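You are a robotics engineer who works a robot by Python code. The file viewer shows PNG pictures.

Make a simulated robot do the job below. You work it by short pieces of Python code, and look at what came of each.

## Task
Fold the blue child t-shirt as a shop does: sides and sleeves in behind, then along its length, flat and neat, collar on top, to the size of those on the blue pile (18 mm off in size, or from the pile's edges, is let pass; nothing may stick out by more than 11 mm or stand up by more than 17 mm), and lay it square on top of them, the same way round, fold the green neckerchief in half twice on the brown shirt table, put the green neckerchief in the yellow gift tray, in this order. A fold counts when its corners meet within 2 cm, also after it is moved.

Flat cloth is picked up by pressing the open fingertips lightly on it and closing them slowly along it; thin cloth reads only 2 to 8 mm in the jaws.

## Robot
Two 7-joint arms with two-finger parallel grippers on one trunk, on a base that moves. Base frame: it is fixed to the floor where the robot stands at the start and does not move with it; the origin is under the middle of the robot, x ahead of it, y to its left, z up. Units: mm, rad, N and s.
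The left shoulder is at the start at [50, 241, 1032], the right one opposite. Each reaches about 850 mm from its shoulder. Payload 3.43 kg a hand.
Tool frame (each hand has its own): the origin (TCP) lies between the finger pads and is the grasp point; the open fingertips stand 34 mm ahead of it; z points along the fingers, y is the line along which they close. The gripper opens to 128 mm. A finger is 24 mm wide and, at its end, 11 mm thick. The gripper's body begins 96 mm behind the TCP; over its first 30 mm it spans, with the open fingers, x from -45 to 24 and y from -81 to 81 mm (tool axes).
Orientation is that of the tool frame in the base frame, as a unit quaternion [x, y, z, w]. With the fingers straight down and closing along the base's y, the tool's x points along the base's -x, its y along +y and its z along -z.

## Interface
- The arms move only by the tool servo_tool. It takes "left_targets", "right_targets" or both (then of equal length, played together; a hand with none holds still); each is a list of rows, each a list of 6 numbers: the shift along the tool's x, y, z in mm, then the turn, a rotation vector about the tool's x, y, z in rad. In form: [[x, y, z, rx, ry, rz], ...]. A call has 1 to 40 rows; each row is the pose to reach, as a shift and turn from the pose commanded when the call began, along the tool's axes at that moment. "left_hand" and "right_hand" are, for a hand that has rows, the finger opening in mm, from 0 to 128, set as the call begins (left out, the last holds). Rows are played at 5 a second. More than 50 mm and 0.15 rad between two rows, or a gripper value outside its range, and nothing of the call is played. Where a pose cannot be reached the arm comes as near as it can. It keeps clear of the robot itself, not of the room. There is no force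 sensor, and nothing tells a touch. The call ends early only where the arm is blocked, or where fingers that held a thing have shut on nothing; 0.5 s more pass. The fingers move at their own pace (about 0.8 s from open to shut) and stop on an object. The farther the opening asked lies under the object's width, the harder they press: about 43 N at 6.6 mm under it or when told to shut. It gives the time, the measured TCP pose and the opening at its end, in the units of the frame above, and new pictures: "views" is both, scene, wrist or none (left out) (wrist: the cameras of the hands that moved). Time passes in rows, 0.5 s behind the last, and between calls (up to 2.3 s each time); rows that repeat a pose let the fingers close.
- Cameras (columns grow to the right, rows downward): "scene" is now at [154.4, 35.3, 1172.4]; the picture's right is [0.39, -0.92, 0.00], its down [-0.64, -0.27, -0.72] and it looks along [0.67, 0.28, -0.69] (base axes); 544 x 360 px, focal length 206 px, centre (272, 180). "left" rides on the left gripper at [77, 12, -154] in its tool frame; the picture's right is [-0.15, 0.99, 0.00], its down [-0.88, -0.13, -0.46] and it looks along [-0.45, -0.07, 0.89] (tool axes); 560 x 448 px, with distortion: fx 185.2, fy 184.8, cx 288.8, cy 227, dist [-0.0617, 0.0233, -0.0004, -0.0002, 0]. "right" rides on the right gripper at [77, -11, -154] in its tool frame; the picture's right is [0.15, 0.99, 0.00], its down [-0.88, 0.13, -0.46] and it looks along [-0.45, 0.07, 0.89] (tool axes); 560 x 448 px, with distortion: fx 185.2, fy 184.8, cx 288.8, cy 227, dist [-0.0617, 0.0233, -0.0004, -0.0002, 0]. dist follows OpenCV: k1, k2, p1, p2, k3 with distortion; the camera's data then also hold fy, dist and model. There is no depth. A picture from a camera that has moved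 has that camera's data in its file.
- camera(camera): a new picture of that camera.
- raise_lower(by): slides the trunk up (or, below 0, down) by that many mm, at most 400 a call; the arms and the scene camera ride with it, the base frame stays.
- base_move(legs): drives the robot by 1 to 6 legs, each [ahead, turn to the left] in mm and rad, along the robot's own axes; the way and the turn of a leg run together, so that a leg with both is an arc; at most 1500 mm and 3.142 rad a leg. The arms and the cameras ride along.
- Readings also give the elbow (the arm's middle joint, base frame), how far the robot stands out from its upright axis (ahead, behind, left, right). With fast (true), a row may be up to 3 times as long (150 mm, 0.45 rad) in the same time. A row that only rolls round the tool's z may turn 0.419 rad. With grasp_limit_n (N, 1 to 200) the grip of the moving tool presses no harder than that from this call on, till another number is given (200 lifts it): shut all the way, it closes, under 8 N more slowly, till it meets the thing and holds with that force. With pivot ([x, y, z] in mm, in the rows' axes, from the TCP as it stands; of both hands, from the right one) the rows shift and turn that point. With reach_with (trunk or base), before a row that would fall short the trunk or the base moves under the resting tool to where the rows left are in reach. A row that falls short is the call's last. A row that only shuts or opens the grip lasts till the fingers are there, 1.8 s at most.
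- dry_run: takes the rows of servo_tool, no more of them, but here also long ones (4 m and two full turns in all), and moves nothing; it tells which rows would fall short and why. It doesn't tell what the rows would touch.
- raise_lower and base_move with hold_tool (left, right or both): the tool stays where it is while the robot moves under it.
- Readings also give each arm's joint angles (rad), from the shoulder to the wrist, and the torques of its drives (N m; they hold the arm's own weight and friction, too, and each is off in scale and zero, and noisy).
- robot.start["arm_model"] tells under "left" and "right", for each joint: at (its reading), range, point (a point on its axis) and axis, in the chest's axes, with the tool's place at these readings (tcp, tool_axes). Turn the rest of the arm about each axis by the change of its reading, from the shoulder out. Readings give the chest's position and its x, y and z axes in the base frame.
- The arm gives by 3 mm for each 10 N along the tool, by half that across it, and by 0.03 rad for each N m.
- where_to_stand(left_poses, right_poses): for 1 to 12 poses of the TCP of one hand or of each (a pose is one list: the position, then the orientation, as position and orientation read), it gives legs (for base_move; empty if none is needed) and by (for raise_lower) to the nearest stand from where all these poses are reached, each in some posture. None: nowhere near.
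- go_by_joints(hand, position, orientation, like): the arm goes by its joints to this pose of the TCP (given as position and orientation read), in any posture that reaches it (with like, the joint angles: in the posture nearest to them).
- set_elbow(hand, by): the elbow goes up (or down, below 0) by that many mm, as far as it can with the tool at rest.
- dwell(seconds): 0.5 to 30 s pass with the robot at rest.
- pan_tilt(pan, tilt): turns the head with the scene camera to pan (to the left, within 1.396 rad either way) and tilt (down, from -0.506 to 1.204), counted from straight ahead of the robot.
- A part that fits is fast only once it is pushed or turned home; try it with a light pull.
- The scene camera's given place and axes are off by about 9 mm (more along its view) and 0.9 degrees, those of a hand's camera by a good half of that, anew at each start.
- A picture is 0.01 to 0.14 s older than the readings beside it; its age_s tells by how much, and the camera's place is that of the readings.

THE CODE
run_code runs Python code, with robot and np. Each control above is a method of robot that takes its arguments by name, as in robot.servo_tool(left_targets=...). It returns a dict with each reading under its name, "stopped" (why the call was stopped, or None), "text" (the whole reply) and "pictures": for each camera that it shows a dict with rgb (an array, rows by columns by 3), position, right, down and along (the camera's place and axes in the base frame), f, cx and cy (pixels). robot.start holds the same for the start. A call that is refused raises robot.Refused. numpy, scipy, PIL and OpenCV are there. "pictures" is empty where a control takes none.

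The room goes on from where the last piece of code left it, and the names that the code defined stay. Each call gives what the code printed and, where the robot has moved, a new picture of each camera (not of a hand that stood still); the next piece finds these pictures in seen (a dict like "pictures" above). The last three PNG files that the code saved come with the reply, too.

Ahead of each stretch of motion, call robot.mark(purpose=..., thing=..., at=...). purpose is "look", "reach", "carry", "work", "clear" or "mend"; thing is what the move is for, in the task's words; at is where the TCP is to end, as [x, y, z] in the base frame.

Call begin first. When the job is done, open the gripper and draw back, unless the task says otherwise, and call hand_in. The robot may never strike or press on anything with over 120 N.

Request:
begin()

```text
The code runs in /workdir/runs/start0.
t: 0.0
left_position: [423.2, 401.6, 1102.3]
left_orientation: [-0.001, 1.0, 0.0, 0.0]
left_finger_gap: 127.9
left_joint angles: [-0.339, 2.37, 0.604, 1.304, 2.281, -1.848, 0.222]
left_joint torques: [12.12, 4.72, 2.89, -2.77, 0.09, 0.03, 0.01]
left_elbow: [142.0, 449.0, 1244.0]
right_position: [304.7, -15.1, 1121.4]
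right_orientation: [0.0, 1.0, 0.001, 0.0]
right_finger_gap: 127.9
right_joint angles: [2.621, 0.229, -1.759, 1.513, -0.559, 1.719, -1.88]
right_joint torques: [6.96, 2.39, 4.27, -4.86, 0.04, 0.04, 0.02]
right_elbow: [205.0, -292.0, 1296.0]
trunk travel left (down, up): [-203.0, 198.0]
robot x, y, heading: [-0.7, -0.5, -0.005]
stands out: [470.0, 280.0, 520.0, 350.0]
chest position: [0.0, 0.0, 1031.7]
chest axes: [[1.0, 0.0, 0.0], [0.0, 1.0, 0.0], [0.0, 0.0, 1.0]]
head pan, tilt: [0.396, 0.764]
at 0 s; pictures: scene, right, left
```

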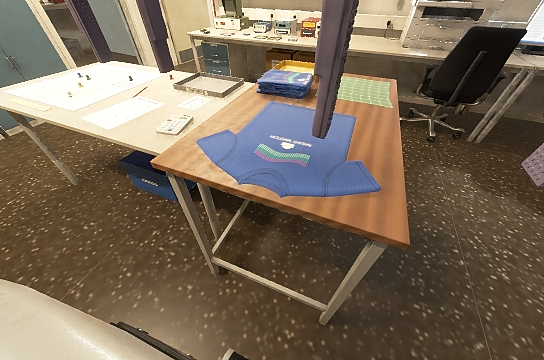

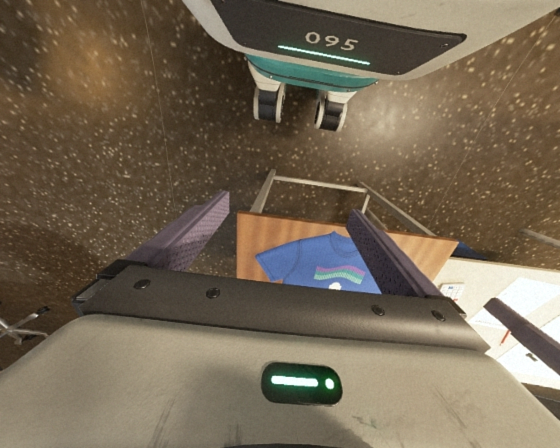

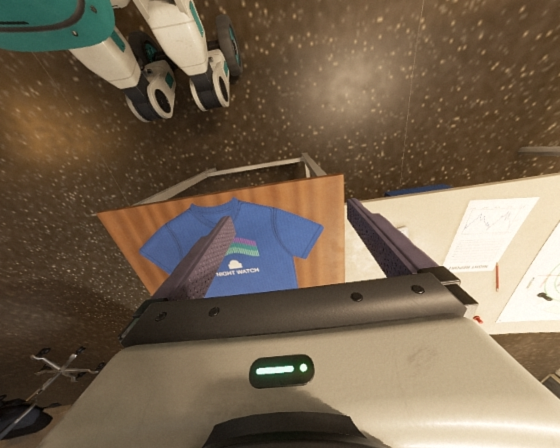

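```python
import cv2, os
from PIL import Image
print(os.getcwd())
s=robot.start
print(s.keys())
print(s['text'][:3000])
for k,p in s['pictures'].items():
    print(k,{a:(b if a!='rgb' else b.shape) for a,b in p.items()})
print(s['arm_model'])
def save(p,name,scale=3,box=None):
    im=p['rgb'] if isinstance(p,dict) else p
    if box is not None:
        im=im[box[1]:box[3],box[0]:box[2]]
    im=cv2.resize(im,None,fx=scale,fy=scale,interpolation=cv2.INTER_CUBIC)
    Image.fromarray(im).save(name)
save(s['pictures']['scene'],'a.png',5,(130,30,430,260))
```

```text
/workdir/runs/start0
dict_keys(['stopped', 'text', 't', 'left_position', 'left_orientation', 'left_finger_gap', 'left_joint angles', 'left_joint torques', 'left_elbow', 'right_position', 'right_orientation', 'right_finger_gap', 'right_joint angles', 'right_joint torques', 'right_elbow', 'trunk travel left (down, up)', 'robot x, y, heading', 'stands out', 'chest position', 'chest axes', 'head pan, tilt', 'pictures', 'arm_model'])
t: 0.0
left_position: [423.2, 401.6, 1102.3]
left_orientation: [-0.001, 1.0, 0.0, 0.0]
left_finger_gap: 127.9
left_joint angles: [-0.339, 2.37, 0.604, 1.304, 2.281, -1.848, 0.222]
left_joint torques: [12.12, 4.72, 2.89, -2.77, 0.09, 0.03, 0.01]
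left_elbow: [142.0, 449.0, 1244.0]
right_position: [304.7, -15.1, 1121.4]
right_orientation: [0.0, 1.0, 0.001, 0.0]
right_finger_gap: 127.9
right_joint angles: [2.621, 0.229, -1.759, 1.513, -0.559, 1.719, -1.88]
right_joint torques: [6.96, 2.39, 4.27, -4.86, 0.04, 0.04, 0.02]
right_elbow: [205.0, -292.0, 1296.0]
trunk travel left (down, up): [-203.0, 198.0]
robot x, y, heading: [-0.7, -0.5, -0.005]
stands out: [470.0, 280.0, 520.0, 350.0]
chest position: [0.0, 0.0, 1031.7]
chest axes: [[1.0, 0.0, 0.0], [0.0, 1.0, 0.0], [0.0, 0.0, 1.0]]
head pan, tilt: [0.396, 0.764]
scene {'position': array([ 154.4,   35.3, 1172.4]), 'right': array([ 0.3859, -0.9225,  0.    ]), 'down': array([-0.6381, -0.2669, -0.7222]), 'along': array([ 0.6663,  0.2787, -0.6917]), 'f': 206.4, 'cx': 272.0, 'cy': 180.0, 'age_s': 0.038, 'rgb': (360, 544, 3)}
right {'position': array([ 227. ,  -26.9, 1274.9]), 'right': array([-1.478e-01,  9.891e-01,  7.000e-04]), 'down': array([0.8809, 0.1313, 0.4549]), 'along': array([ 0.4498,  0.0679, -0.8906]), 'f': 185.2, 'cx': 288.8, 'cy': 227.0, 'fy': 184.8, 'dist': array([-0.0617,  0.0233, -0.0004, -0.0002,  0.    ]), 'model': 'radial', 'age_s': 0.033, 'rgb': (448, 560, 3)}
left {'position': array([ 345.5,  413.6, 1256. ]), 'right': array([ 0.1434,  0.9896, -0.0015]), 'down': array([ 0.8813, -0.127 ,  0.4551]), 'along': array([ 0.4503, -0.0666, -0.8904]), 'f': 185.2, 'cx': 288.8, 'cy': 227.0, 'fy': 184.8, 'dist': array([-0.0617,  0.0233, -0.0004, -0.0002,  0.    ]), 'model': 'radial', 'age_s': 0.03, 'rgb': (448, 560, 3)}
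{'left': {'at': [-0.33807, 2.37103, 0.60319, 1.30463, 2.28097, -1.849, 0.22096], 'range': [[-1.15192, 2.96706], [-0.40143, 2.56563], [-2.56563, 2.56563], [0.03491, 2.51327], [-2.86234, 2.86234], [-2.00713, 2.00713], [-3.00197, 3.00197]], 'point': [[50.0, 176.7, 0.0], [50.0, 241.1, 0.0], [72.1, 305.9, 63.0], [141.9, 448.9, 211.8], [231.8, 444.4, 250.7], [423.3, 401.7, 306.7], [423.3, 401.7, 251.7]], 'axis': [[0.0, -1.0, 0.0], [0.9434, 0.0, -0.3316], [-0.2379, -0.6966, -0.6769], [0.345, 0.5909, -0.7293], [-0.9386, 0.2095, -0.2743], [-0.2179, -0.976, 0.0002], [0.0003, 0.0001, 1.0]], 'slides': [False, False, False, False, False, False, False], 'tcp': [423.2, 401.7, 70.7], 'tool_axes': [[-1.0, -0.0013, 0.0003], [-0.0013, 1.0, -0.0001], [-0.0003, -0.0001, -1.0]]}, 'right': {'at': [2.62236, 0.22916, -1.75929, 1.51303, -0.55781, 1.71915, -1.87955], 'range': [[-1.15192, 2.96706], [-0.40143, 2.56563], [-2.56563, 2.56563], [0.03491, 2.51327], [-2.86234, 2.86234], [-2.00713, 2.00713], [-3.00197, 3.00197]], 'point': [[50.0, -176.8, 0.0], [50.0, -241.2, 0.0], [94.9, -262.3, 78.6], [205.3, -292.5, 264.1], [243.5, -207.7, 295.2], [304.9, -15.5, 325.7], [304.9, -15.4, 270.7]], 'axis': [[0.0, -1.0, 0.0], [0.8682, 0.0, -0.4963], [0.4833, -0.2272, 0.8455], [-0.8317, 0.1825, 0.5244], [0.3009, 0.9419, 0.1495], [-0.9526, 0.3041, 0.0013], [-0.0007, 0.002, -1.0]], 'slides': [False, False, False, False, False, False, False], 'tcp': [304.7, -15.1, 89.7], 'tool_axes': [[-1.0, 0.0002, 0.0007], [0.0002, 1.0, 0.002], [-0.0007, 0.002, -1.0]]}}
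at 0 s; pictures: a.png
```

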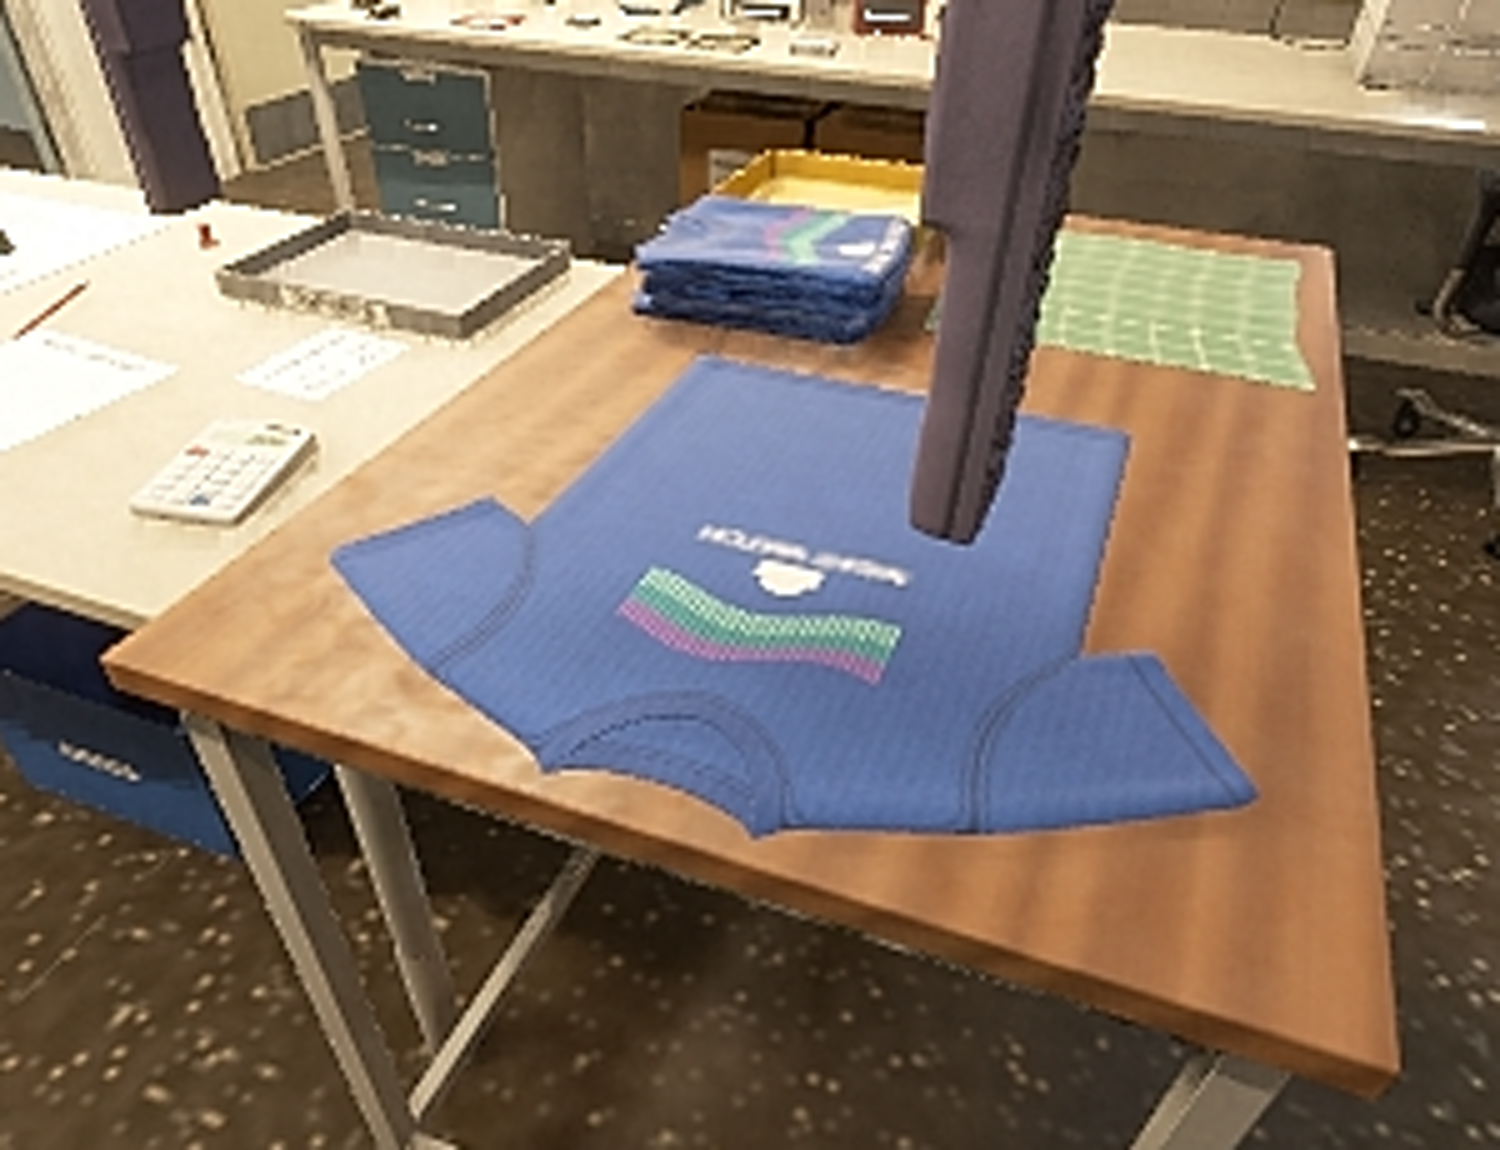

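```python
from scipy.spatial.transform import Rotation as Rot
def Kd(p):
    K=np.array([[p['f'],0,p['cx']],[0,p.get('fy',p['f']),p['cy']],[0,0,1.]])
    d=np.array(p.get('dist',np.zeros(5)),float)
    return K,d
def Rm(p):
    R=np.array([p['right'],p['down'],p['along']],float)
    u,_,vt=np.linalg.svd(R); return u@vt
def ray(p,u,v):
    K,d=Kd(p)
    x=cv2.undistortPointsIter(np.array([[[u,v]]],float),K,d,None,None,(3,100,1e-9))[0,0]
    r=Rm(p).T@np.array([x[0],x[1],1]); return np.array(p['position'],float),r/np.linalg.norm(r)
def onz(p,u,v,z):
    o,r=ray(p,u,v); return o+r*(z-o[2])/r[2]
def proj(p,P):
    P=np.asarray(P,float); K,d=Kd(p)
    c=(P-p['position'])@Rm(p).T
    x=c[...,0]/c[...,2]; y=c[...,1]/c[...,2]; r2=x*x+y*y
    k=1+d[0]*r2+d[1]*r2*r2+d[4]*r2**3
    xd=x*k+2*d[2]*x*y+d[3]*(r2+2*x*x); yd=y*k+d[2]*(r2+2*y*y)+2*d[3]*x*y
    u=K[0,0]*xd+K[0,2]; v=K[1,1]*yd+K[1,2]
    bad=c[...,2]<=1
    u=np.where(bad,-1e4,u); v=np.where(bad,-1e4,v)
    return np.stack([u,v],-1)
def tri(obs):
    A=np.zeros((3,3));b=np.zeros(3)
    for p,u,v in obs:
        o,r=ray(p,u,v);M=np.eye(3)-np.outer(r,r);A+=M;b+=M@o
    X=np.linalg.solve(A,b)
    return X,[np.round(proj(p,X)-[u,v],1) for p,u,v in obs]
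def ortho(p,z,xr,yr,s=1.5,name=None,grid=50):
    # picture: up = +x, left = +y
    H=int((xr[1]-xr[0])*s);W=int((yr[1]-yr[0])*s)
    X=xr[1]-(np.arange(H)+.5)/s;Y=yr[1]-(np.arange(W)+.5)/s
    G=np.stack(list(np.meshgrid(X,Y,indexing='ij'))+[np.full((H,W),z)],-1)
    uv=proj(p,G).astype(np.float32)
    im=cv2.remap(p['rgb'],uv[...,0],uv[...,1],cv2.INTER_CUBIC)
    im=np.ascontiguousarray(im)
    if grid:
        ov=im.copy()
        for x in range(int(np.ceil(xr[0]/grid))*grid,int(xr[1])+1,grid):
            r=int((xr[1]-x)*s);cv2.line(ov,(0,r),(W,r),(255,255,255),1)
        for y in range(int(np.ceil(yr[0]/grid))*grid,int(yr[1])+1,grid):
            c=int((yr[1]-y)*s);cv2.line(ov,(c,0),(c,H),(255,255,255),1)
        im=cv2.addWeighted(im,.75,ov,.25,0)
        for x in range(int(np.ceil(xr[0]/grid))*grid,int(xr[1])+1,grid):
            r=int((xr[1]-x)*s);cv2.putText(im,str(x),(2,r-2),0,.42,(255,255,0),1,cv2.LINE_AA)
        for y in range(int(np.ceil(yr[0]/grid))*grid,int(yr[1])+1,grid):
            c=int((yr[1]-y)*s);cv2.putText(im,str(y),(c+2,12),0,.42,(255,255,0),1,cv2.LINE_AA)
    if name: Image.fromarray(im).save(name)
    return im
def zoom(p,name,box,scale=5,step=10):
    im=p['rgb'][box[1]:box[3],box[0]:box[2]]
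    im=cv2.resize(im,None,fx=scale,fy=scale,interpolation=cv2.INTER_CUBIC)
    for u in range((box[0]//step+1)*step,box[2],step):
        c=int((u-box[0]+.5)*scale);cv2.line(im,(c,0),(c,8),(255,255,0),1)
        if u%(2*step)==0: cv2.putText(im,str(u),(c-12,22),0,.45,(255,255,0),1,cv2.LINE_AA)
    for v in range((box[1]//step+1)*step,box[3],step):
        r=int((v-box[1]+.5)*scale);cv2.line(im,(0,r),(8,r),(255,255,0),1)
        if v%(2*step)==0: cv2.putText(im,str(v),(10,r+5),0,.45,(255,255,0),1,cv2.LINE_AA)
    Image.fromarray(im).save(name)
P0=s['pictures']
save(P0['left'],'b.png',5,(80,150,380,320))
save(P0['right'],'c.png',5,(210,160,480,310))
```

```text
at 0 s; pictures: b.png, c.png
```

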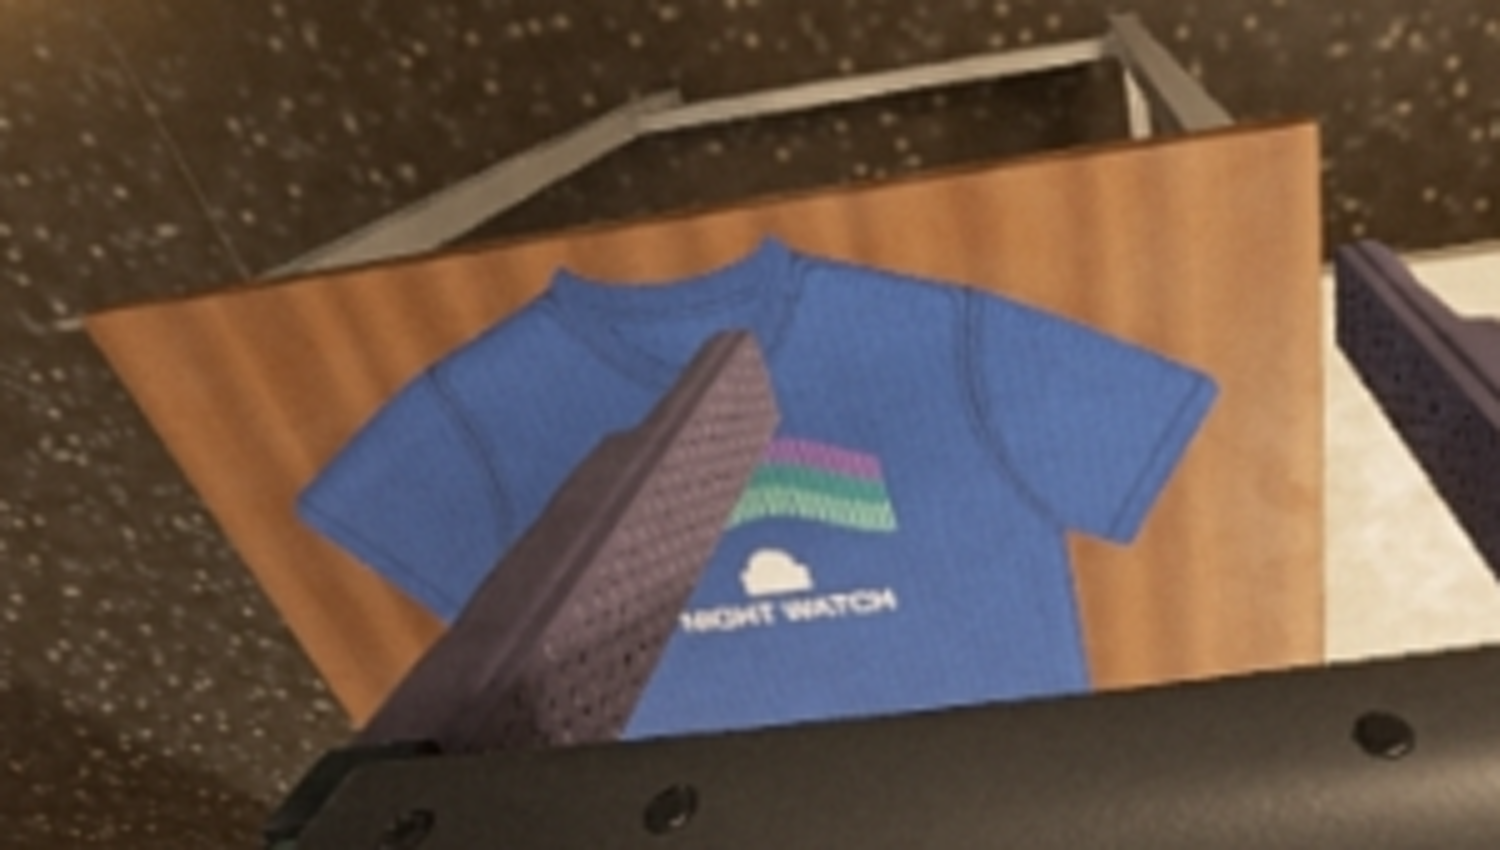

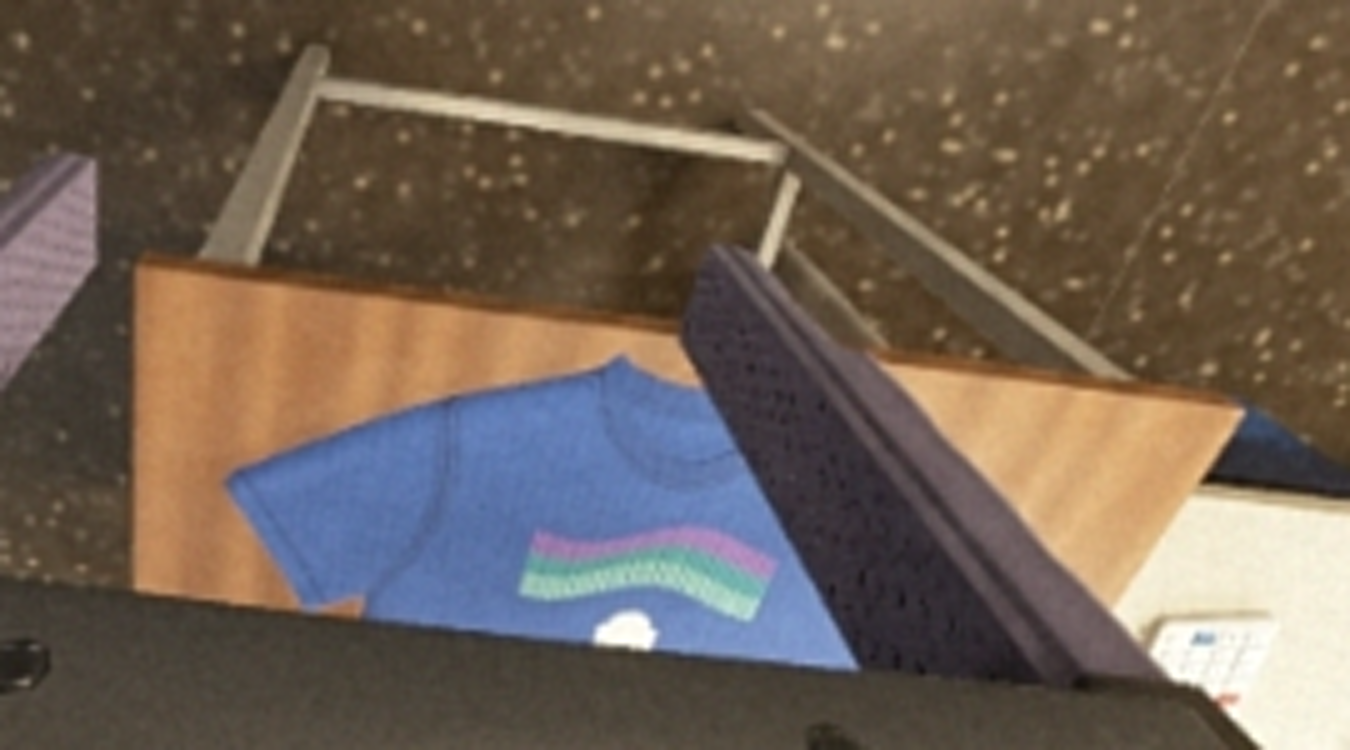

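```python
def f(p,box,sc): return lambda u,v:(p,box[0]+u/sc-.5,box[1]+v/sc-.5)
S=f(P0['scene'],(130,30),5);L=f(P0['left'],(80,150),5);R=f(P0['right'],(210,160),5)
pts={'tabNL':[S(103,657),L(1318,124),R(1243,408)],
'tabNR':[S(1398,1072),L(88,320),R(138,265)],
'slvR':[S(1258,797),L(296,511),R(226,483)],
'slvL':[S(329,557),L(1220,387)],
'colR':[S(755,838),L(560,267),R(622,354)],
'colL':[S(543,771),L(770,236)],
'printL':[S(651,568),L(896,529),R(753,621)],
'printR':[S(902,628),R(520,594)],
'slvL2':[S(492,497),L(1130,546)],
}
for k,o in pts.items(): 
    X,e=tri(o);print(k,X.round(1),e)
```

```text
tabNL [443.1 529.8 808.2] [array([-0.3,  0.3]), array([ 0.3, -3.1]), array([-1.5,  2.4])]
tabNR [ 452.7 -139.7  796.2] [array([2.1, 0.5]), array([ 0.5, -2.6]), array([0.2, 2.6])]
slvR [587.  -80.3 803.5] [array([ 1.4, -0.3]), array([ 0.7, -1.9]), array([0.1, 1.4])]
slvL [580.6 475.1 809.3] [array([ 1. , -0.8]), array([ 0.5, -1.4])]
colR [462.4 140.8 804. ] [array([0.6, 0.3]), array([ 0.1, -2.1]), array([-0.1,  1.9])]
colL [464.8 255.5 806.5] [array([ 0.9, -0.8]), array([ 0.4, -1.1])]
printL [645.4 281.3 809.7] [array([ 0.3, -0.5]), array([ 0.3, -1.7]), array([-0.3,  1. ])]
printR [635.5 117.7 814.4] [array([0.4, 0.3]), array([0.4, 0.2])]
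slvL2 [678.  415.3 813. ] [array([ 0.5, -0.5]), array([ 0.3, -0.8])]
at 0 s; pictures: none, as the robot has not moved
```

```python
ortho(P0['scene'],806,(400,1700),(-250,650),1.0,'a.png')
ortho(P0['left'],806,(400,900),(-250,650),1.3,'b.png')
save(P0['scene'],'c.png',9,(240,50,410,120))
```

```text
at 0 s; pictures: a.png, b.png, c.png
```

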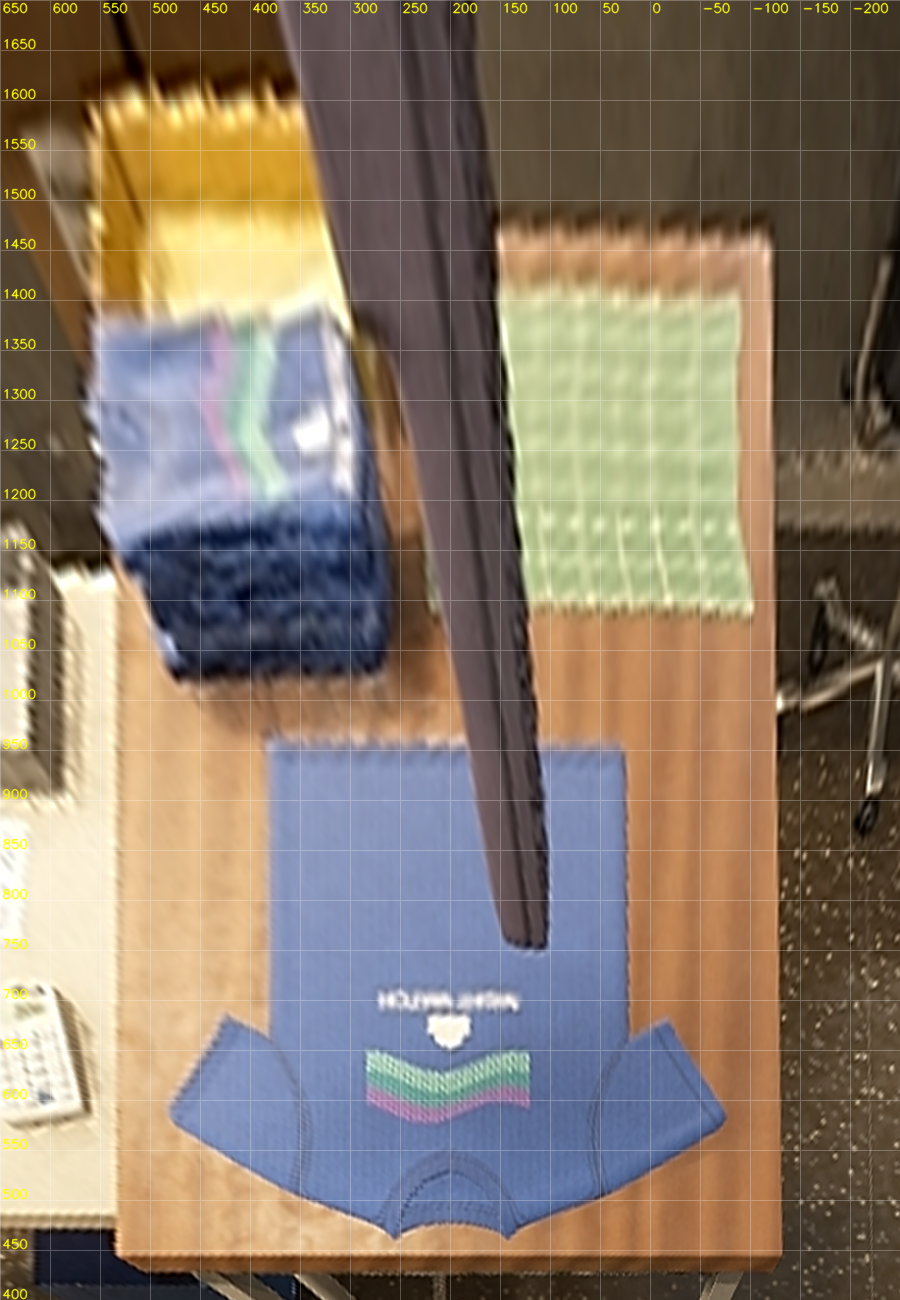

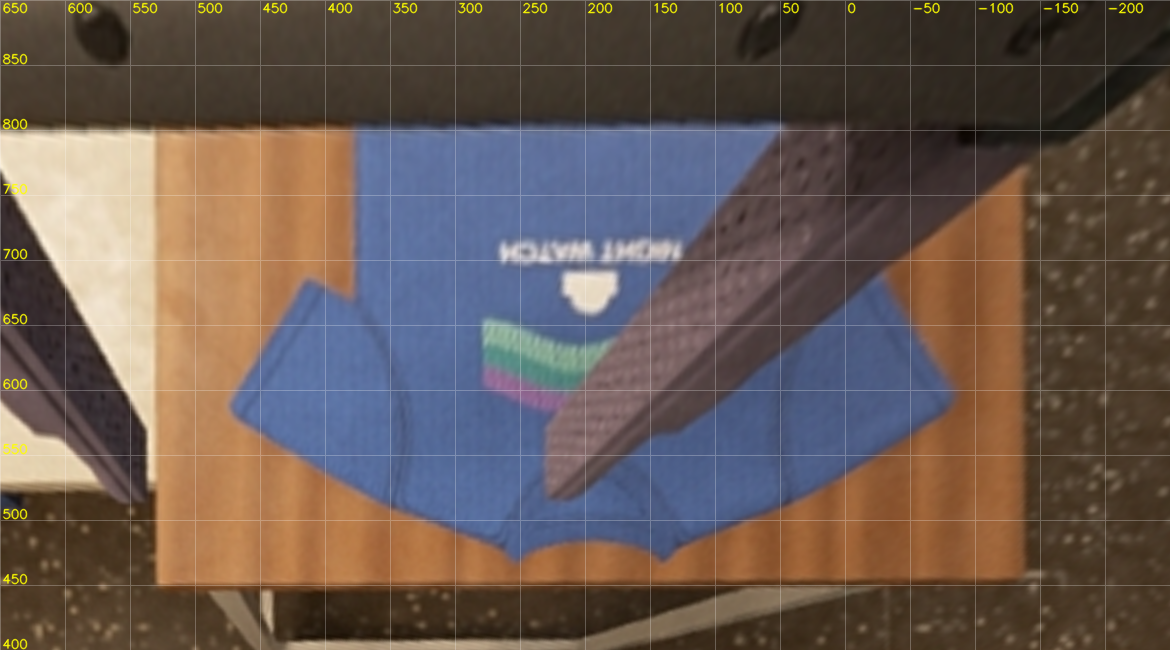

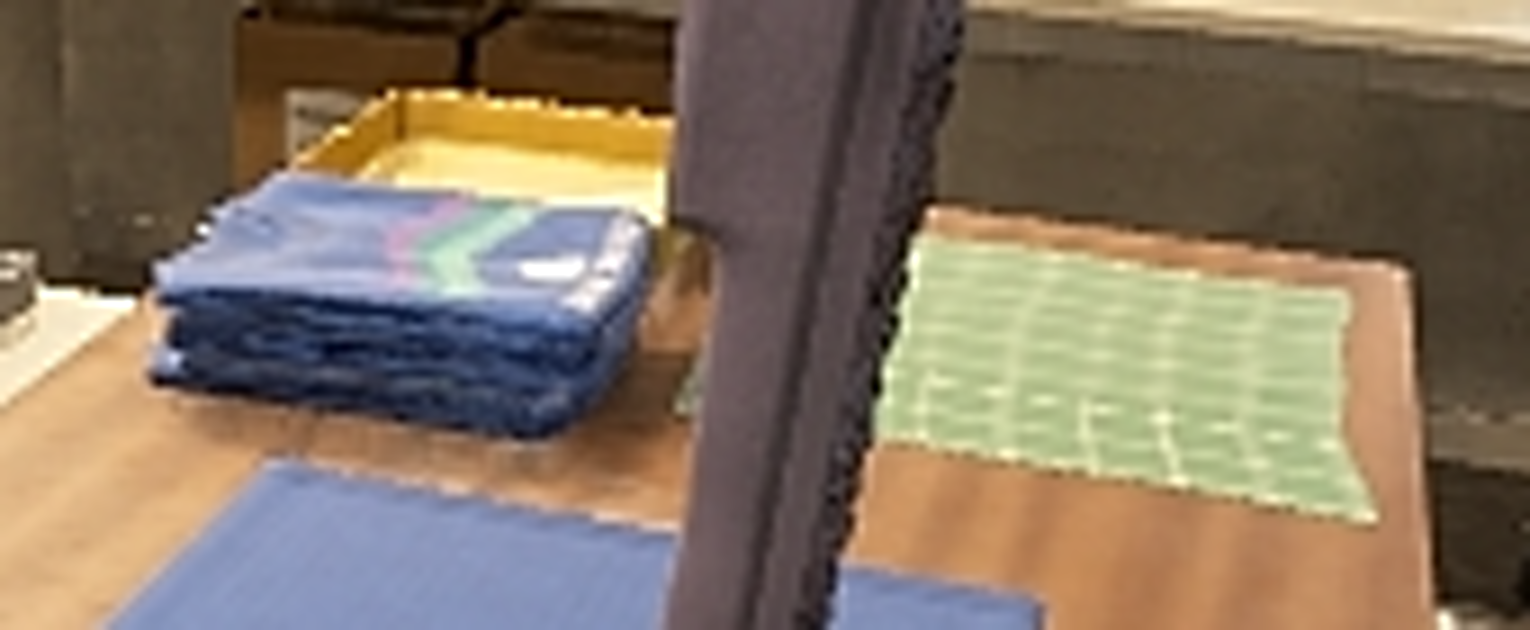

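```python
save(P0['right'],'a.png',3,(130,0,560,240))
ortho(P0['right'],0,(-400,1200),(-1300,700),0.6,'b.png',100)
ortho(P0['scene'],0,(0,3000),(-1300,900),0.45,'c.png',200)
print(tri([(P0['right'],268,103),(P0['left'],150,97)]),tri([(P0['right'],330,112),(P0['left'],210,85)]))
```

```text
(array([ 122.19229363, -129.77089981,  365.01995301]), [array([ 0., -0.]), array([0., 0.])]) (array([120.572023  , 131.81193401, 374.90135318]), [array([-0.5,  1. ]), array([-0.1, -1.3])])
at 0 s; pictures: a.png, b.png, c.png
```

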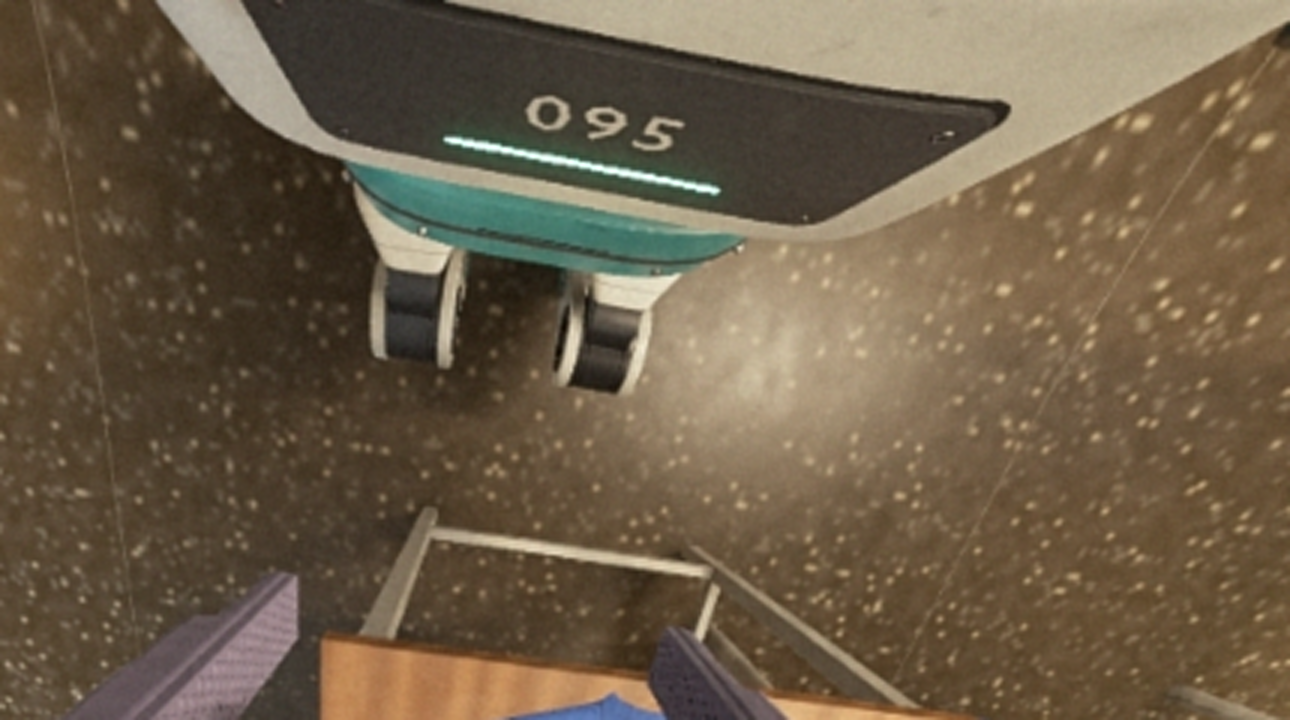

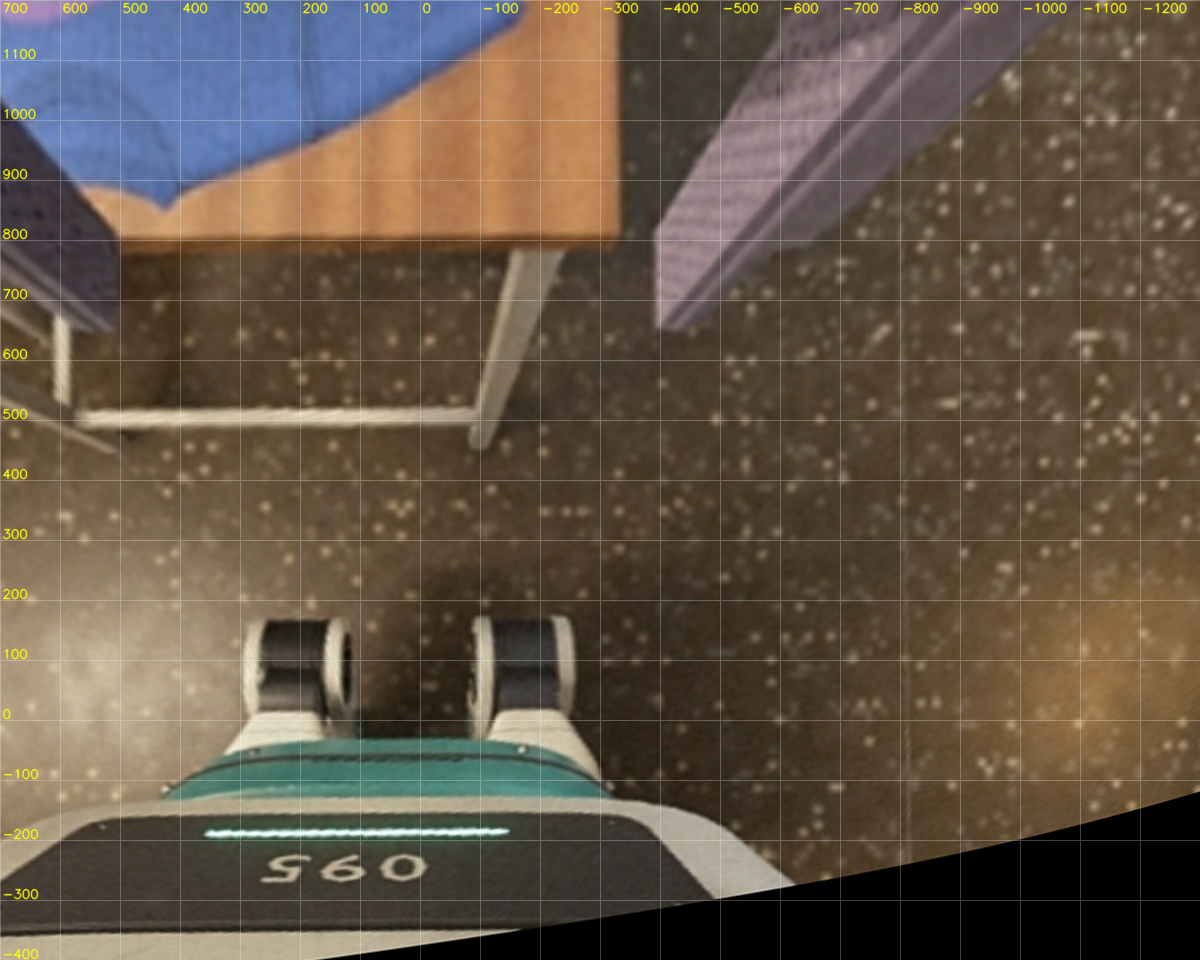

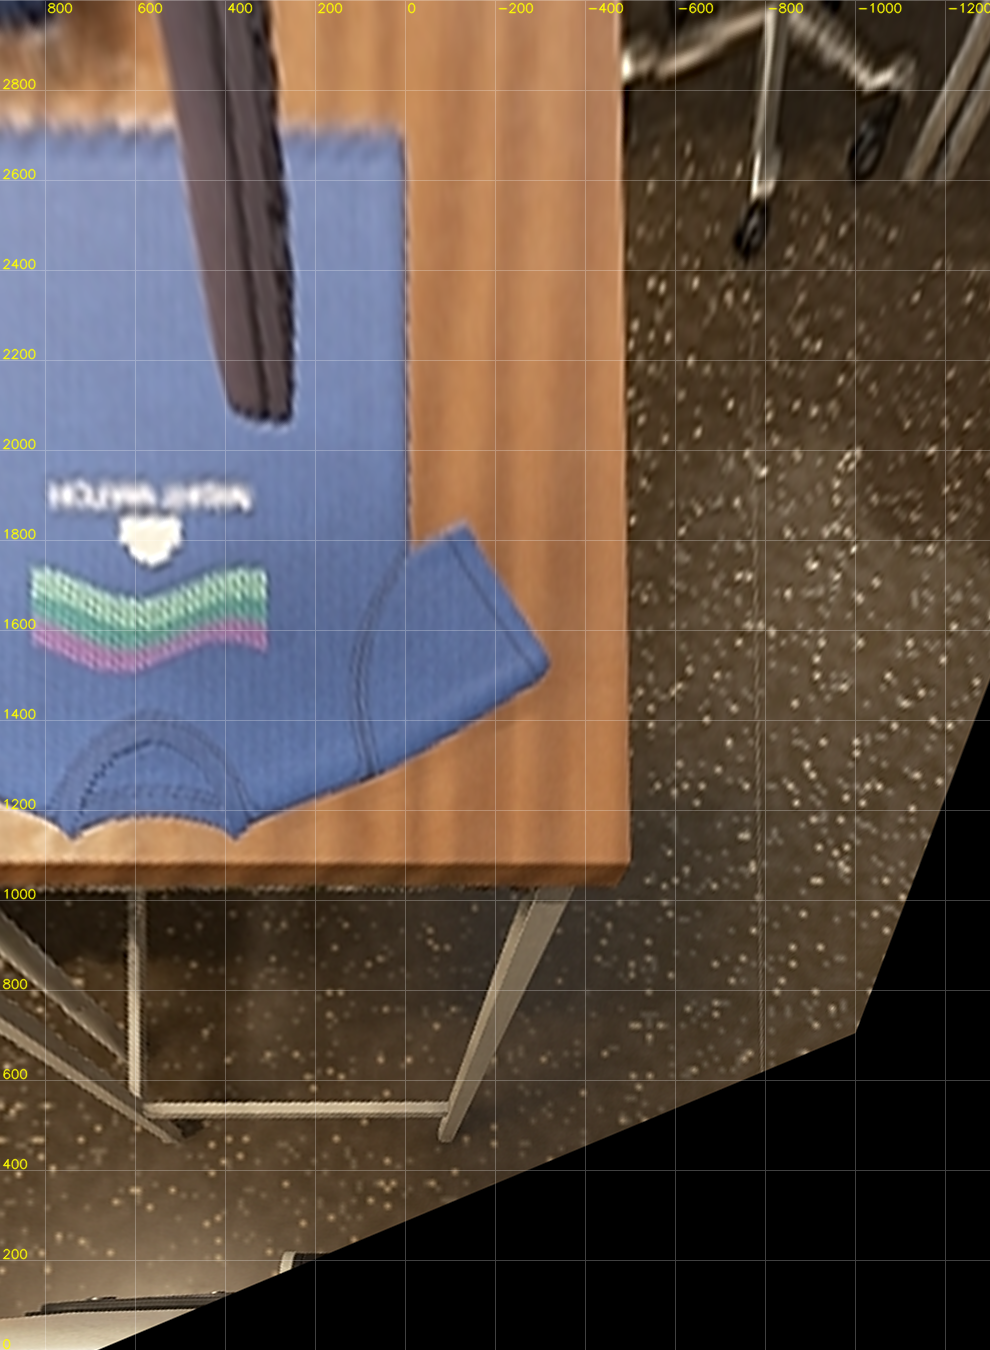

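```python
robot.mark(purpose="look",thing="floor beside the brown shirt table",at=[305,-15,1121])
r=robot.pan_tilt(pan=-0.75,tilt=0.764)
ortho(r['pictures']['scene'],0,(-300,2200),(-2000,400),0.45,'a.png',200)
```

```text
at 2 s; pictures: scene, a.png
```

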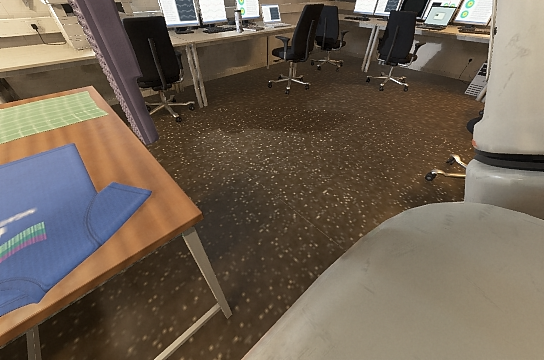

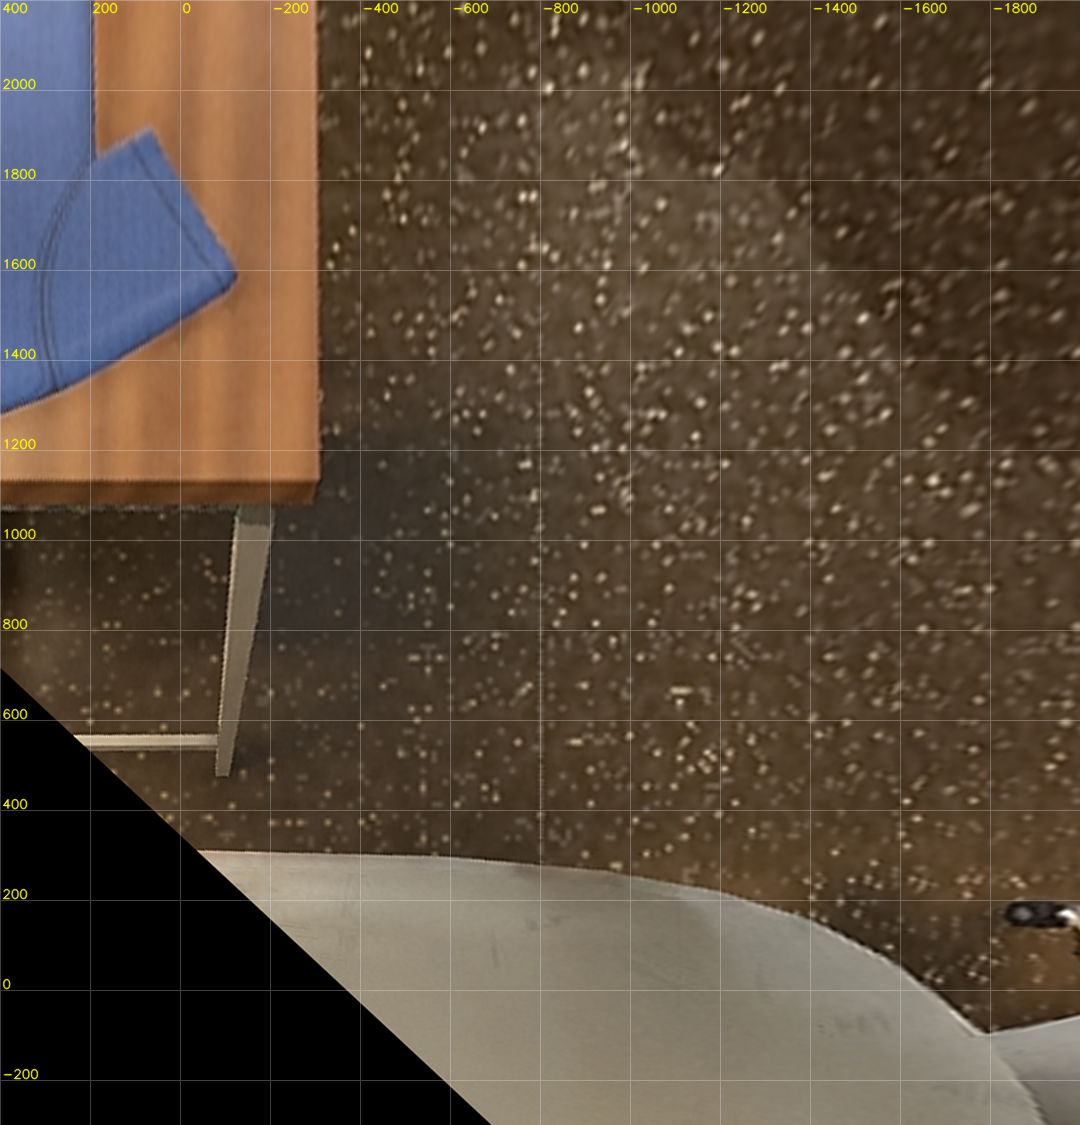

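```python
robot.mark(purpose="reach",thing="blue child t-shirt",at=[548,-47,1232])
r=robot.raise_lower(by=130)
rad=330;c=np.array([940-rad,-500.])
d=np.linalg.norm(c);th=np.arctan2(c[1],c[0])-np.arcsin(rad/d);ls=np.sqrt(d*d-rad*rad)
turn=np.pi/2-th
print(th,ls,turn)
r=robot.base_move(legs=[[0,float(th)],[float(ls),0],[float(rad*turn),float(turn)]])
print(r['text'])
r=robot.pan_tilt(pan=0.0,tilt=0.8)
```

```text
-1.1182962582804374 716.3797875428926 2.689092585075334
t: 17.5
left_position: [539.4, -75.0, 1232.5]
left_orientation: [-0.703, 0.711, 0.0, 0.0]
left_finger_gap: 127.9
left_joint angles: [-0.337, 2.372, 0.6, 1.306, 2.283, -1.847, 0.22]
left_joint torques: [12.61, 4.23, 2.94, -2.66, 0.05, 0.06, 0.02]
left_elbow: [488.0, -355.0, 1374.0]
right_position: [954.6, -199.0, 1251.2]
right_orientation: [-0.702, 0.712, 0.001, -0.001]
right_finger_gap: 127.9
right_joint angles: [2.62, 0.23, -1.756, 1.515, -0.56, 1.719, -1.878]
right_joint torques: [7.25, 2.7, 4.36, -4.64, 0.04, -0.03, 0.06]
right_elbow: [1231.0, -301.0, 1425.0]
trunk travel left (down, up): [-333.0, 68.0]
robot x, y, heading: [934.1, -502.2, 1.557]
stands out: [470.0, 280.0, 520.0, 350.0]
chest position: [935.3, -503.4, 1161.8]
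chest axes: [[0.0135, 0.9999, 0.0004], [-0.9999, 0.0135, 0.0001], [0.0001, -0.0004, 1.0]]
head pan, tilt: [-0.749, 0.763]
cut short: leg 3
at 19 s; pictures: scene, right, left
```

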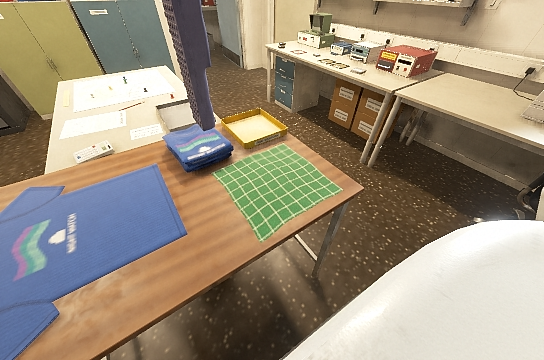

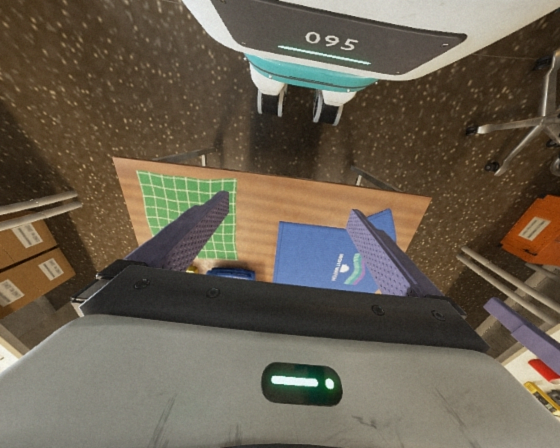

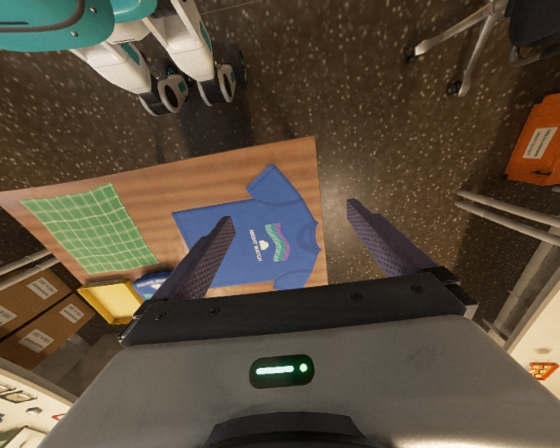

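```python
print(r['text'],r['stopped'])
print({a:b for a,b in seen['scene'].items() if a!='rgb'})
q=robot.camera(camera='scene');print(q['text']);print({a:b for a,b in q['pictures']['scene'].items() if a!='rgb'})
P1=dict(seen);P1b=q['pictures']['scene']
save(P1b,'a.png',2.5)
```

```text
t: 18.6
left_position: [539.2, -74.5, 1232.2]
left_orientation: [-0.703, 0.711, 0.0, 0.0]
left_finger_gap: 127.9
left_joint angles: [-0.337, 2.372, 0.6, 1.306, 2.283, -1.848, 0.22]
left_joint torques: [12.04, 4.67, 3.22, -2.82, 0.06, 0.02, 0.02]
left_elbow: [488.0, -355.0, 1374.0]
right_position: [954.5, -198.4, 1251.2]
right_orientation: [-0.702, 0.712, 0.001, -0.001]
right_finger_gap: 127.9
right_joint angles: [2.62, 0.23, -1.756, 1.515, -0.56, 1.719, -1.876]
right_joint torques: [6.92, 2.21, 4.31, -4.8, 0.05, 0.03, 0.0]
right_elbow: [1231.0, -301.0, 1426.0]
trunk travel left (down, up): [-333.0, 68.0]
robot x, y, heading: [934.2, -502.0, 1.557]
stands out: [470.0, 280.0, 520.0, 350.0]
chest position: [935.2, -502.8, 1161.8]
chest axes: [[0.0134, 0.9999, 0.0], [-0.9999, 0.0134, 0.0], [0.0, 0.0, 1.0]]
head pan, tilt: [-0.579, 0.773]
cut short: leg 1 None
{'position': array([ 987. , -357.3, 1301.7]), 'right': array([ 0.8298, -0.558 ,  0.    ]), 'down': array([-0.3895, -0.5792, -0.7161]), 'along': array([ 0.3996,  0.5942, -0.698 ]), 'f': 206.4, 'cx': 272.0, 'cy': 180.0, 'age_s': 0.028}
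taken
{'position': array([ 987. , -357.3, 1301.7]), 'right': array([ 0.8298, -0.558 ,  0.    ]), 'down': array([-0.3895, -0.5792, -0.7161]), 'along': array([ 0.3996,  0.5942, -0.698 ]), 'f': 206.4, 'cx': 272.0, 'cy': 180.0, 'age_s': 0.028}
at 19 s; pictures: a.png
```

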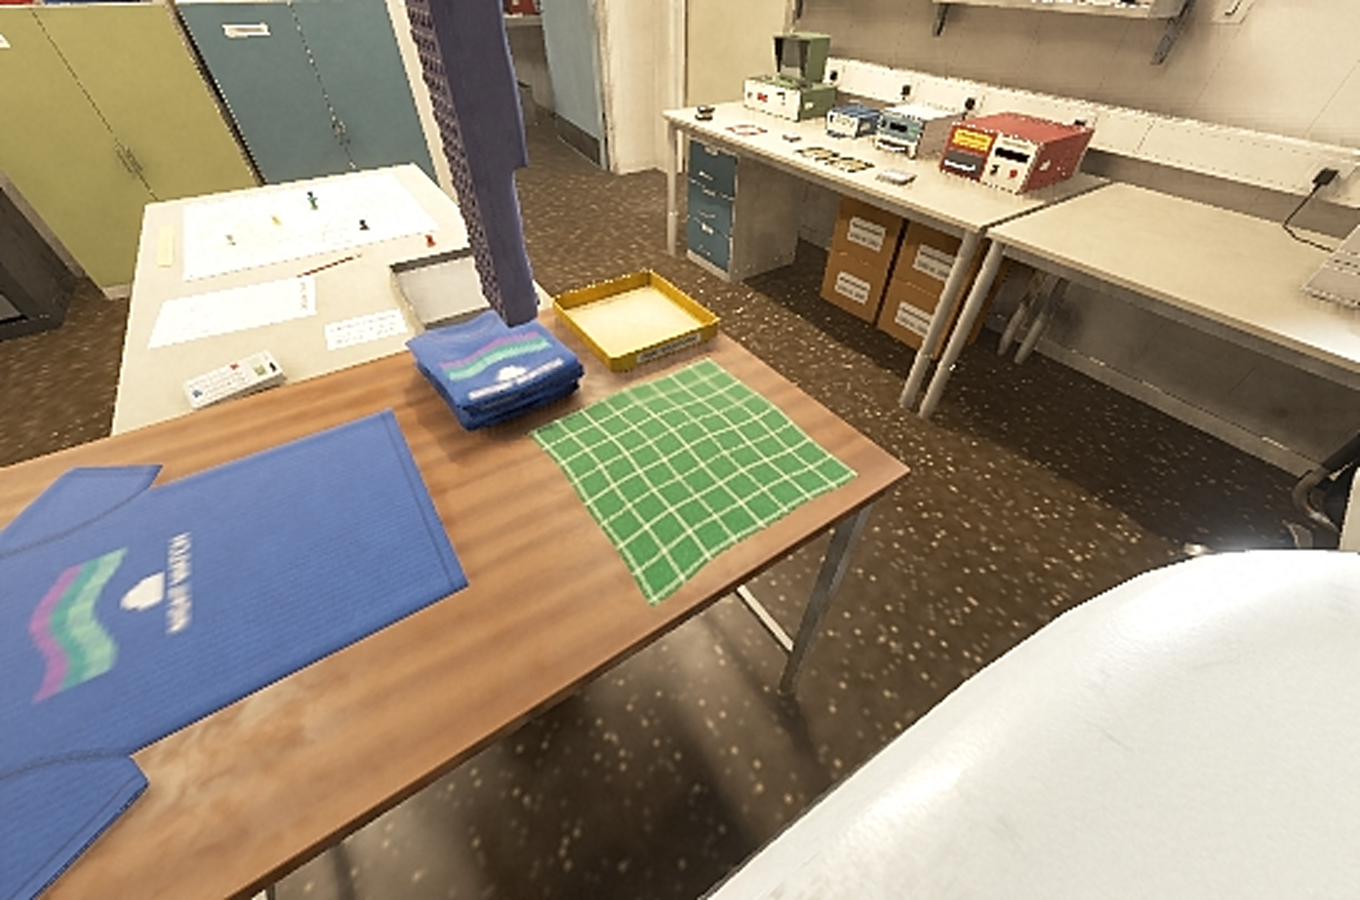

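```python
save(P1['right'],'a.png',5,(170,0,450,140))
save(P1['left'],'b.png',5,(0,0,260,130))
save(P1b,'c.png',10,(150,100,300,190))
```

```text
at 19 s; pictures: a.png, b.png, c.png
```

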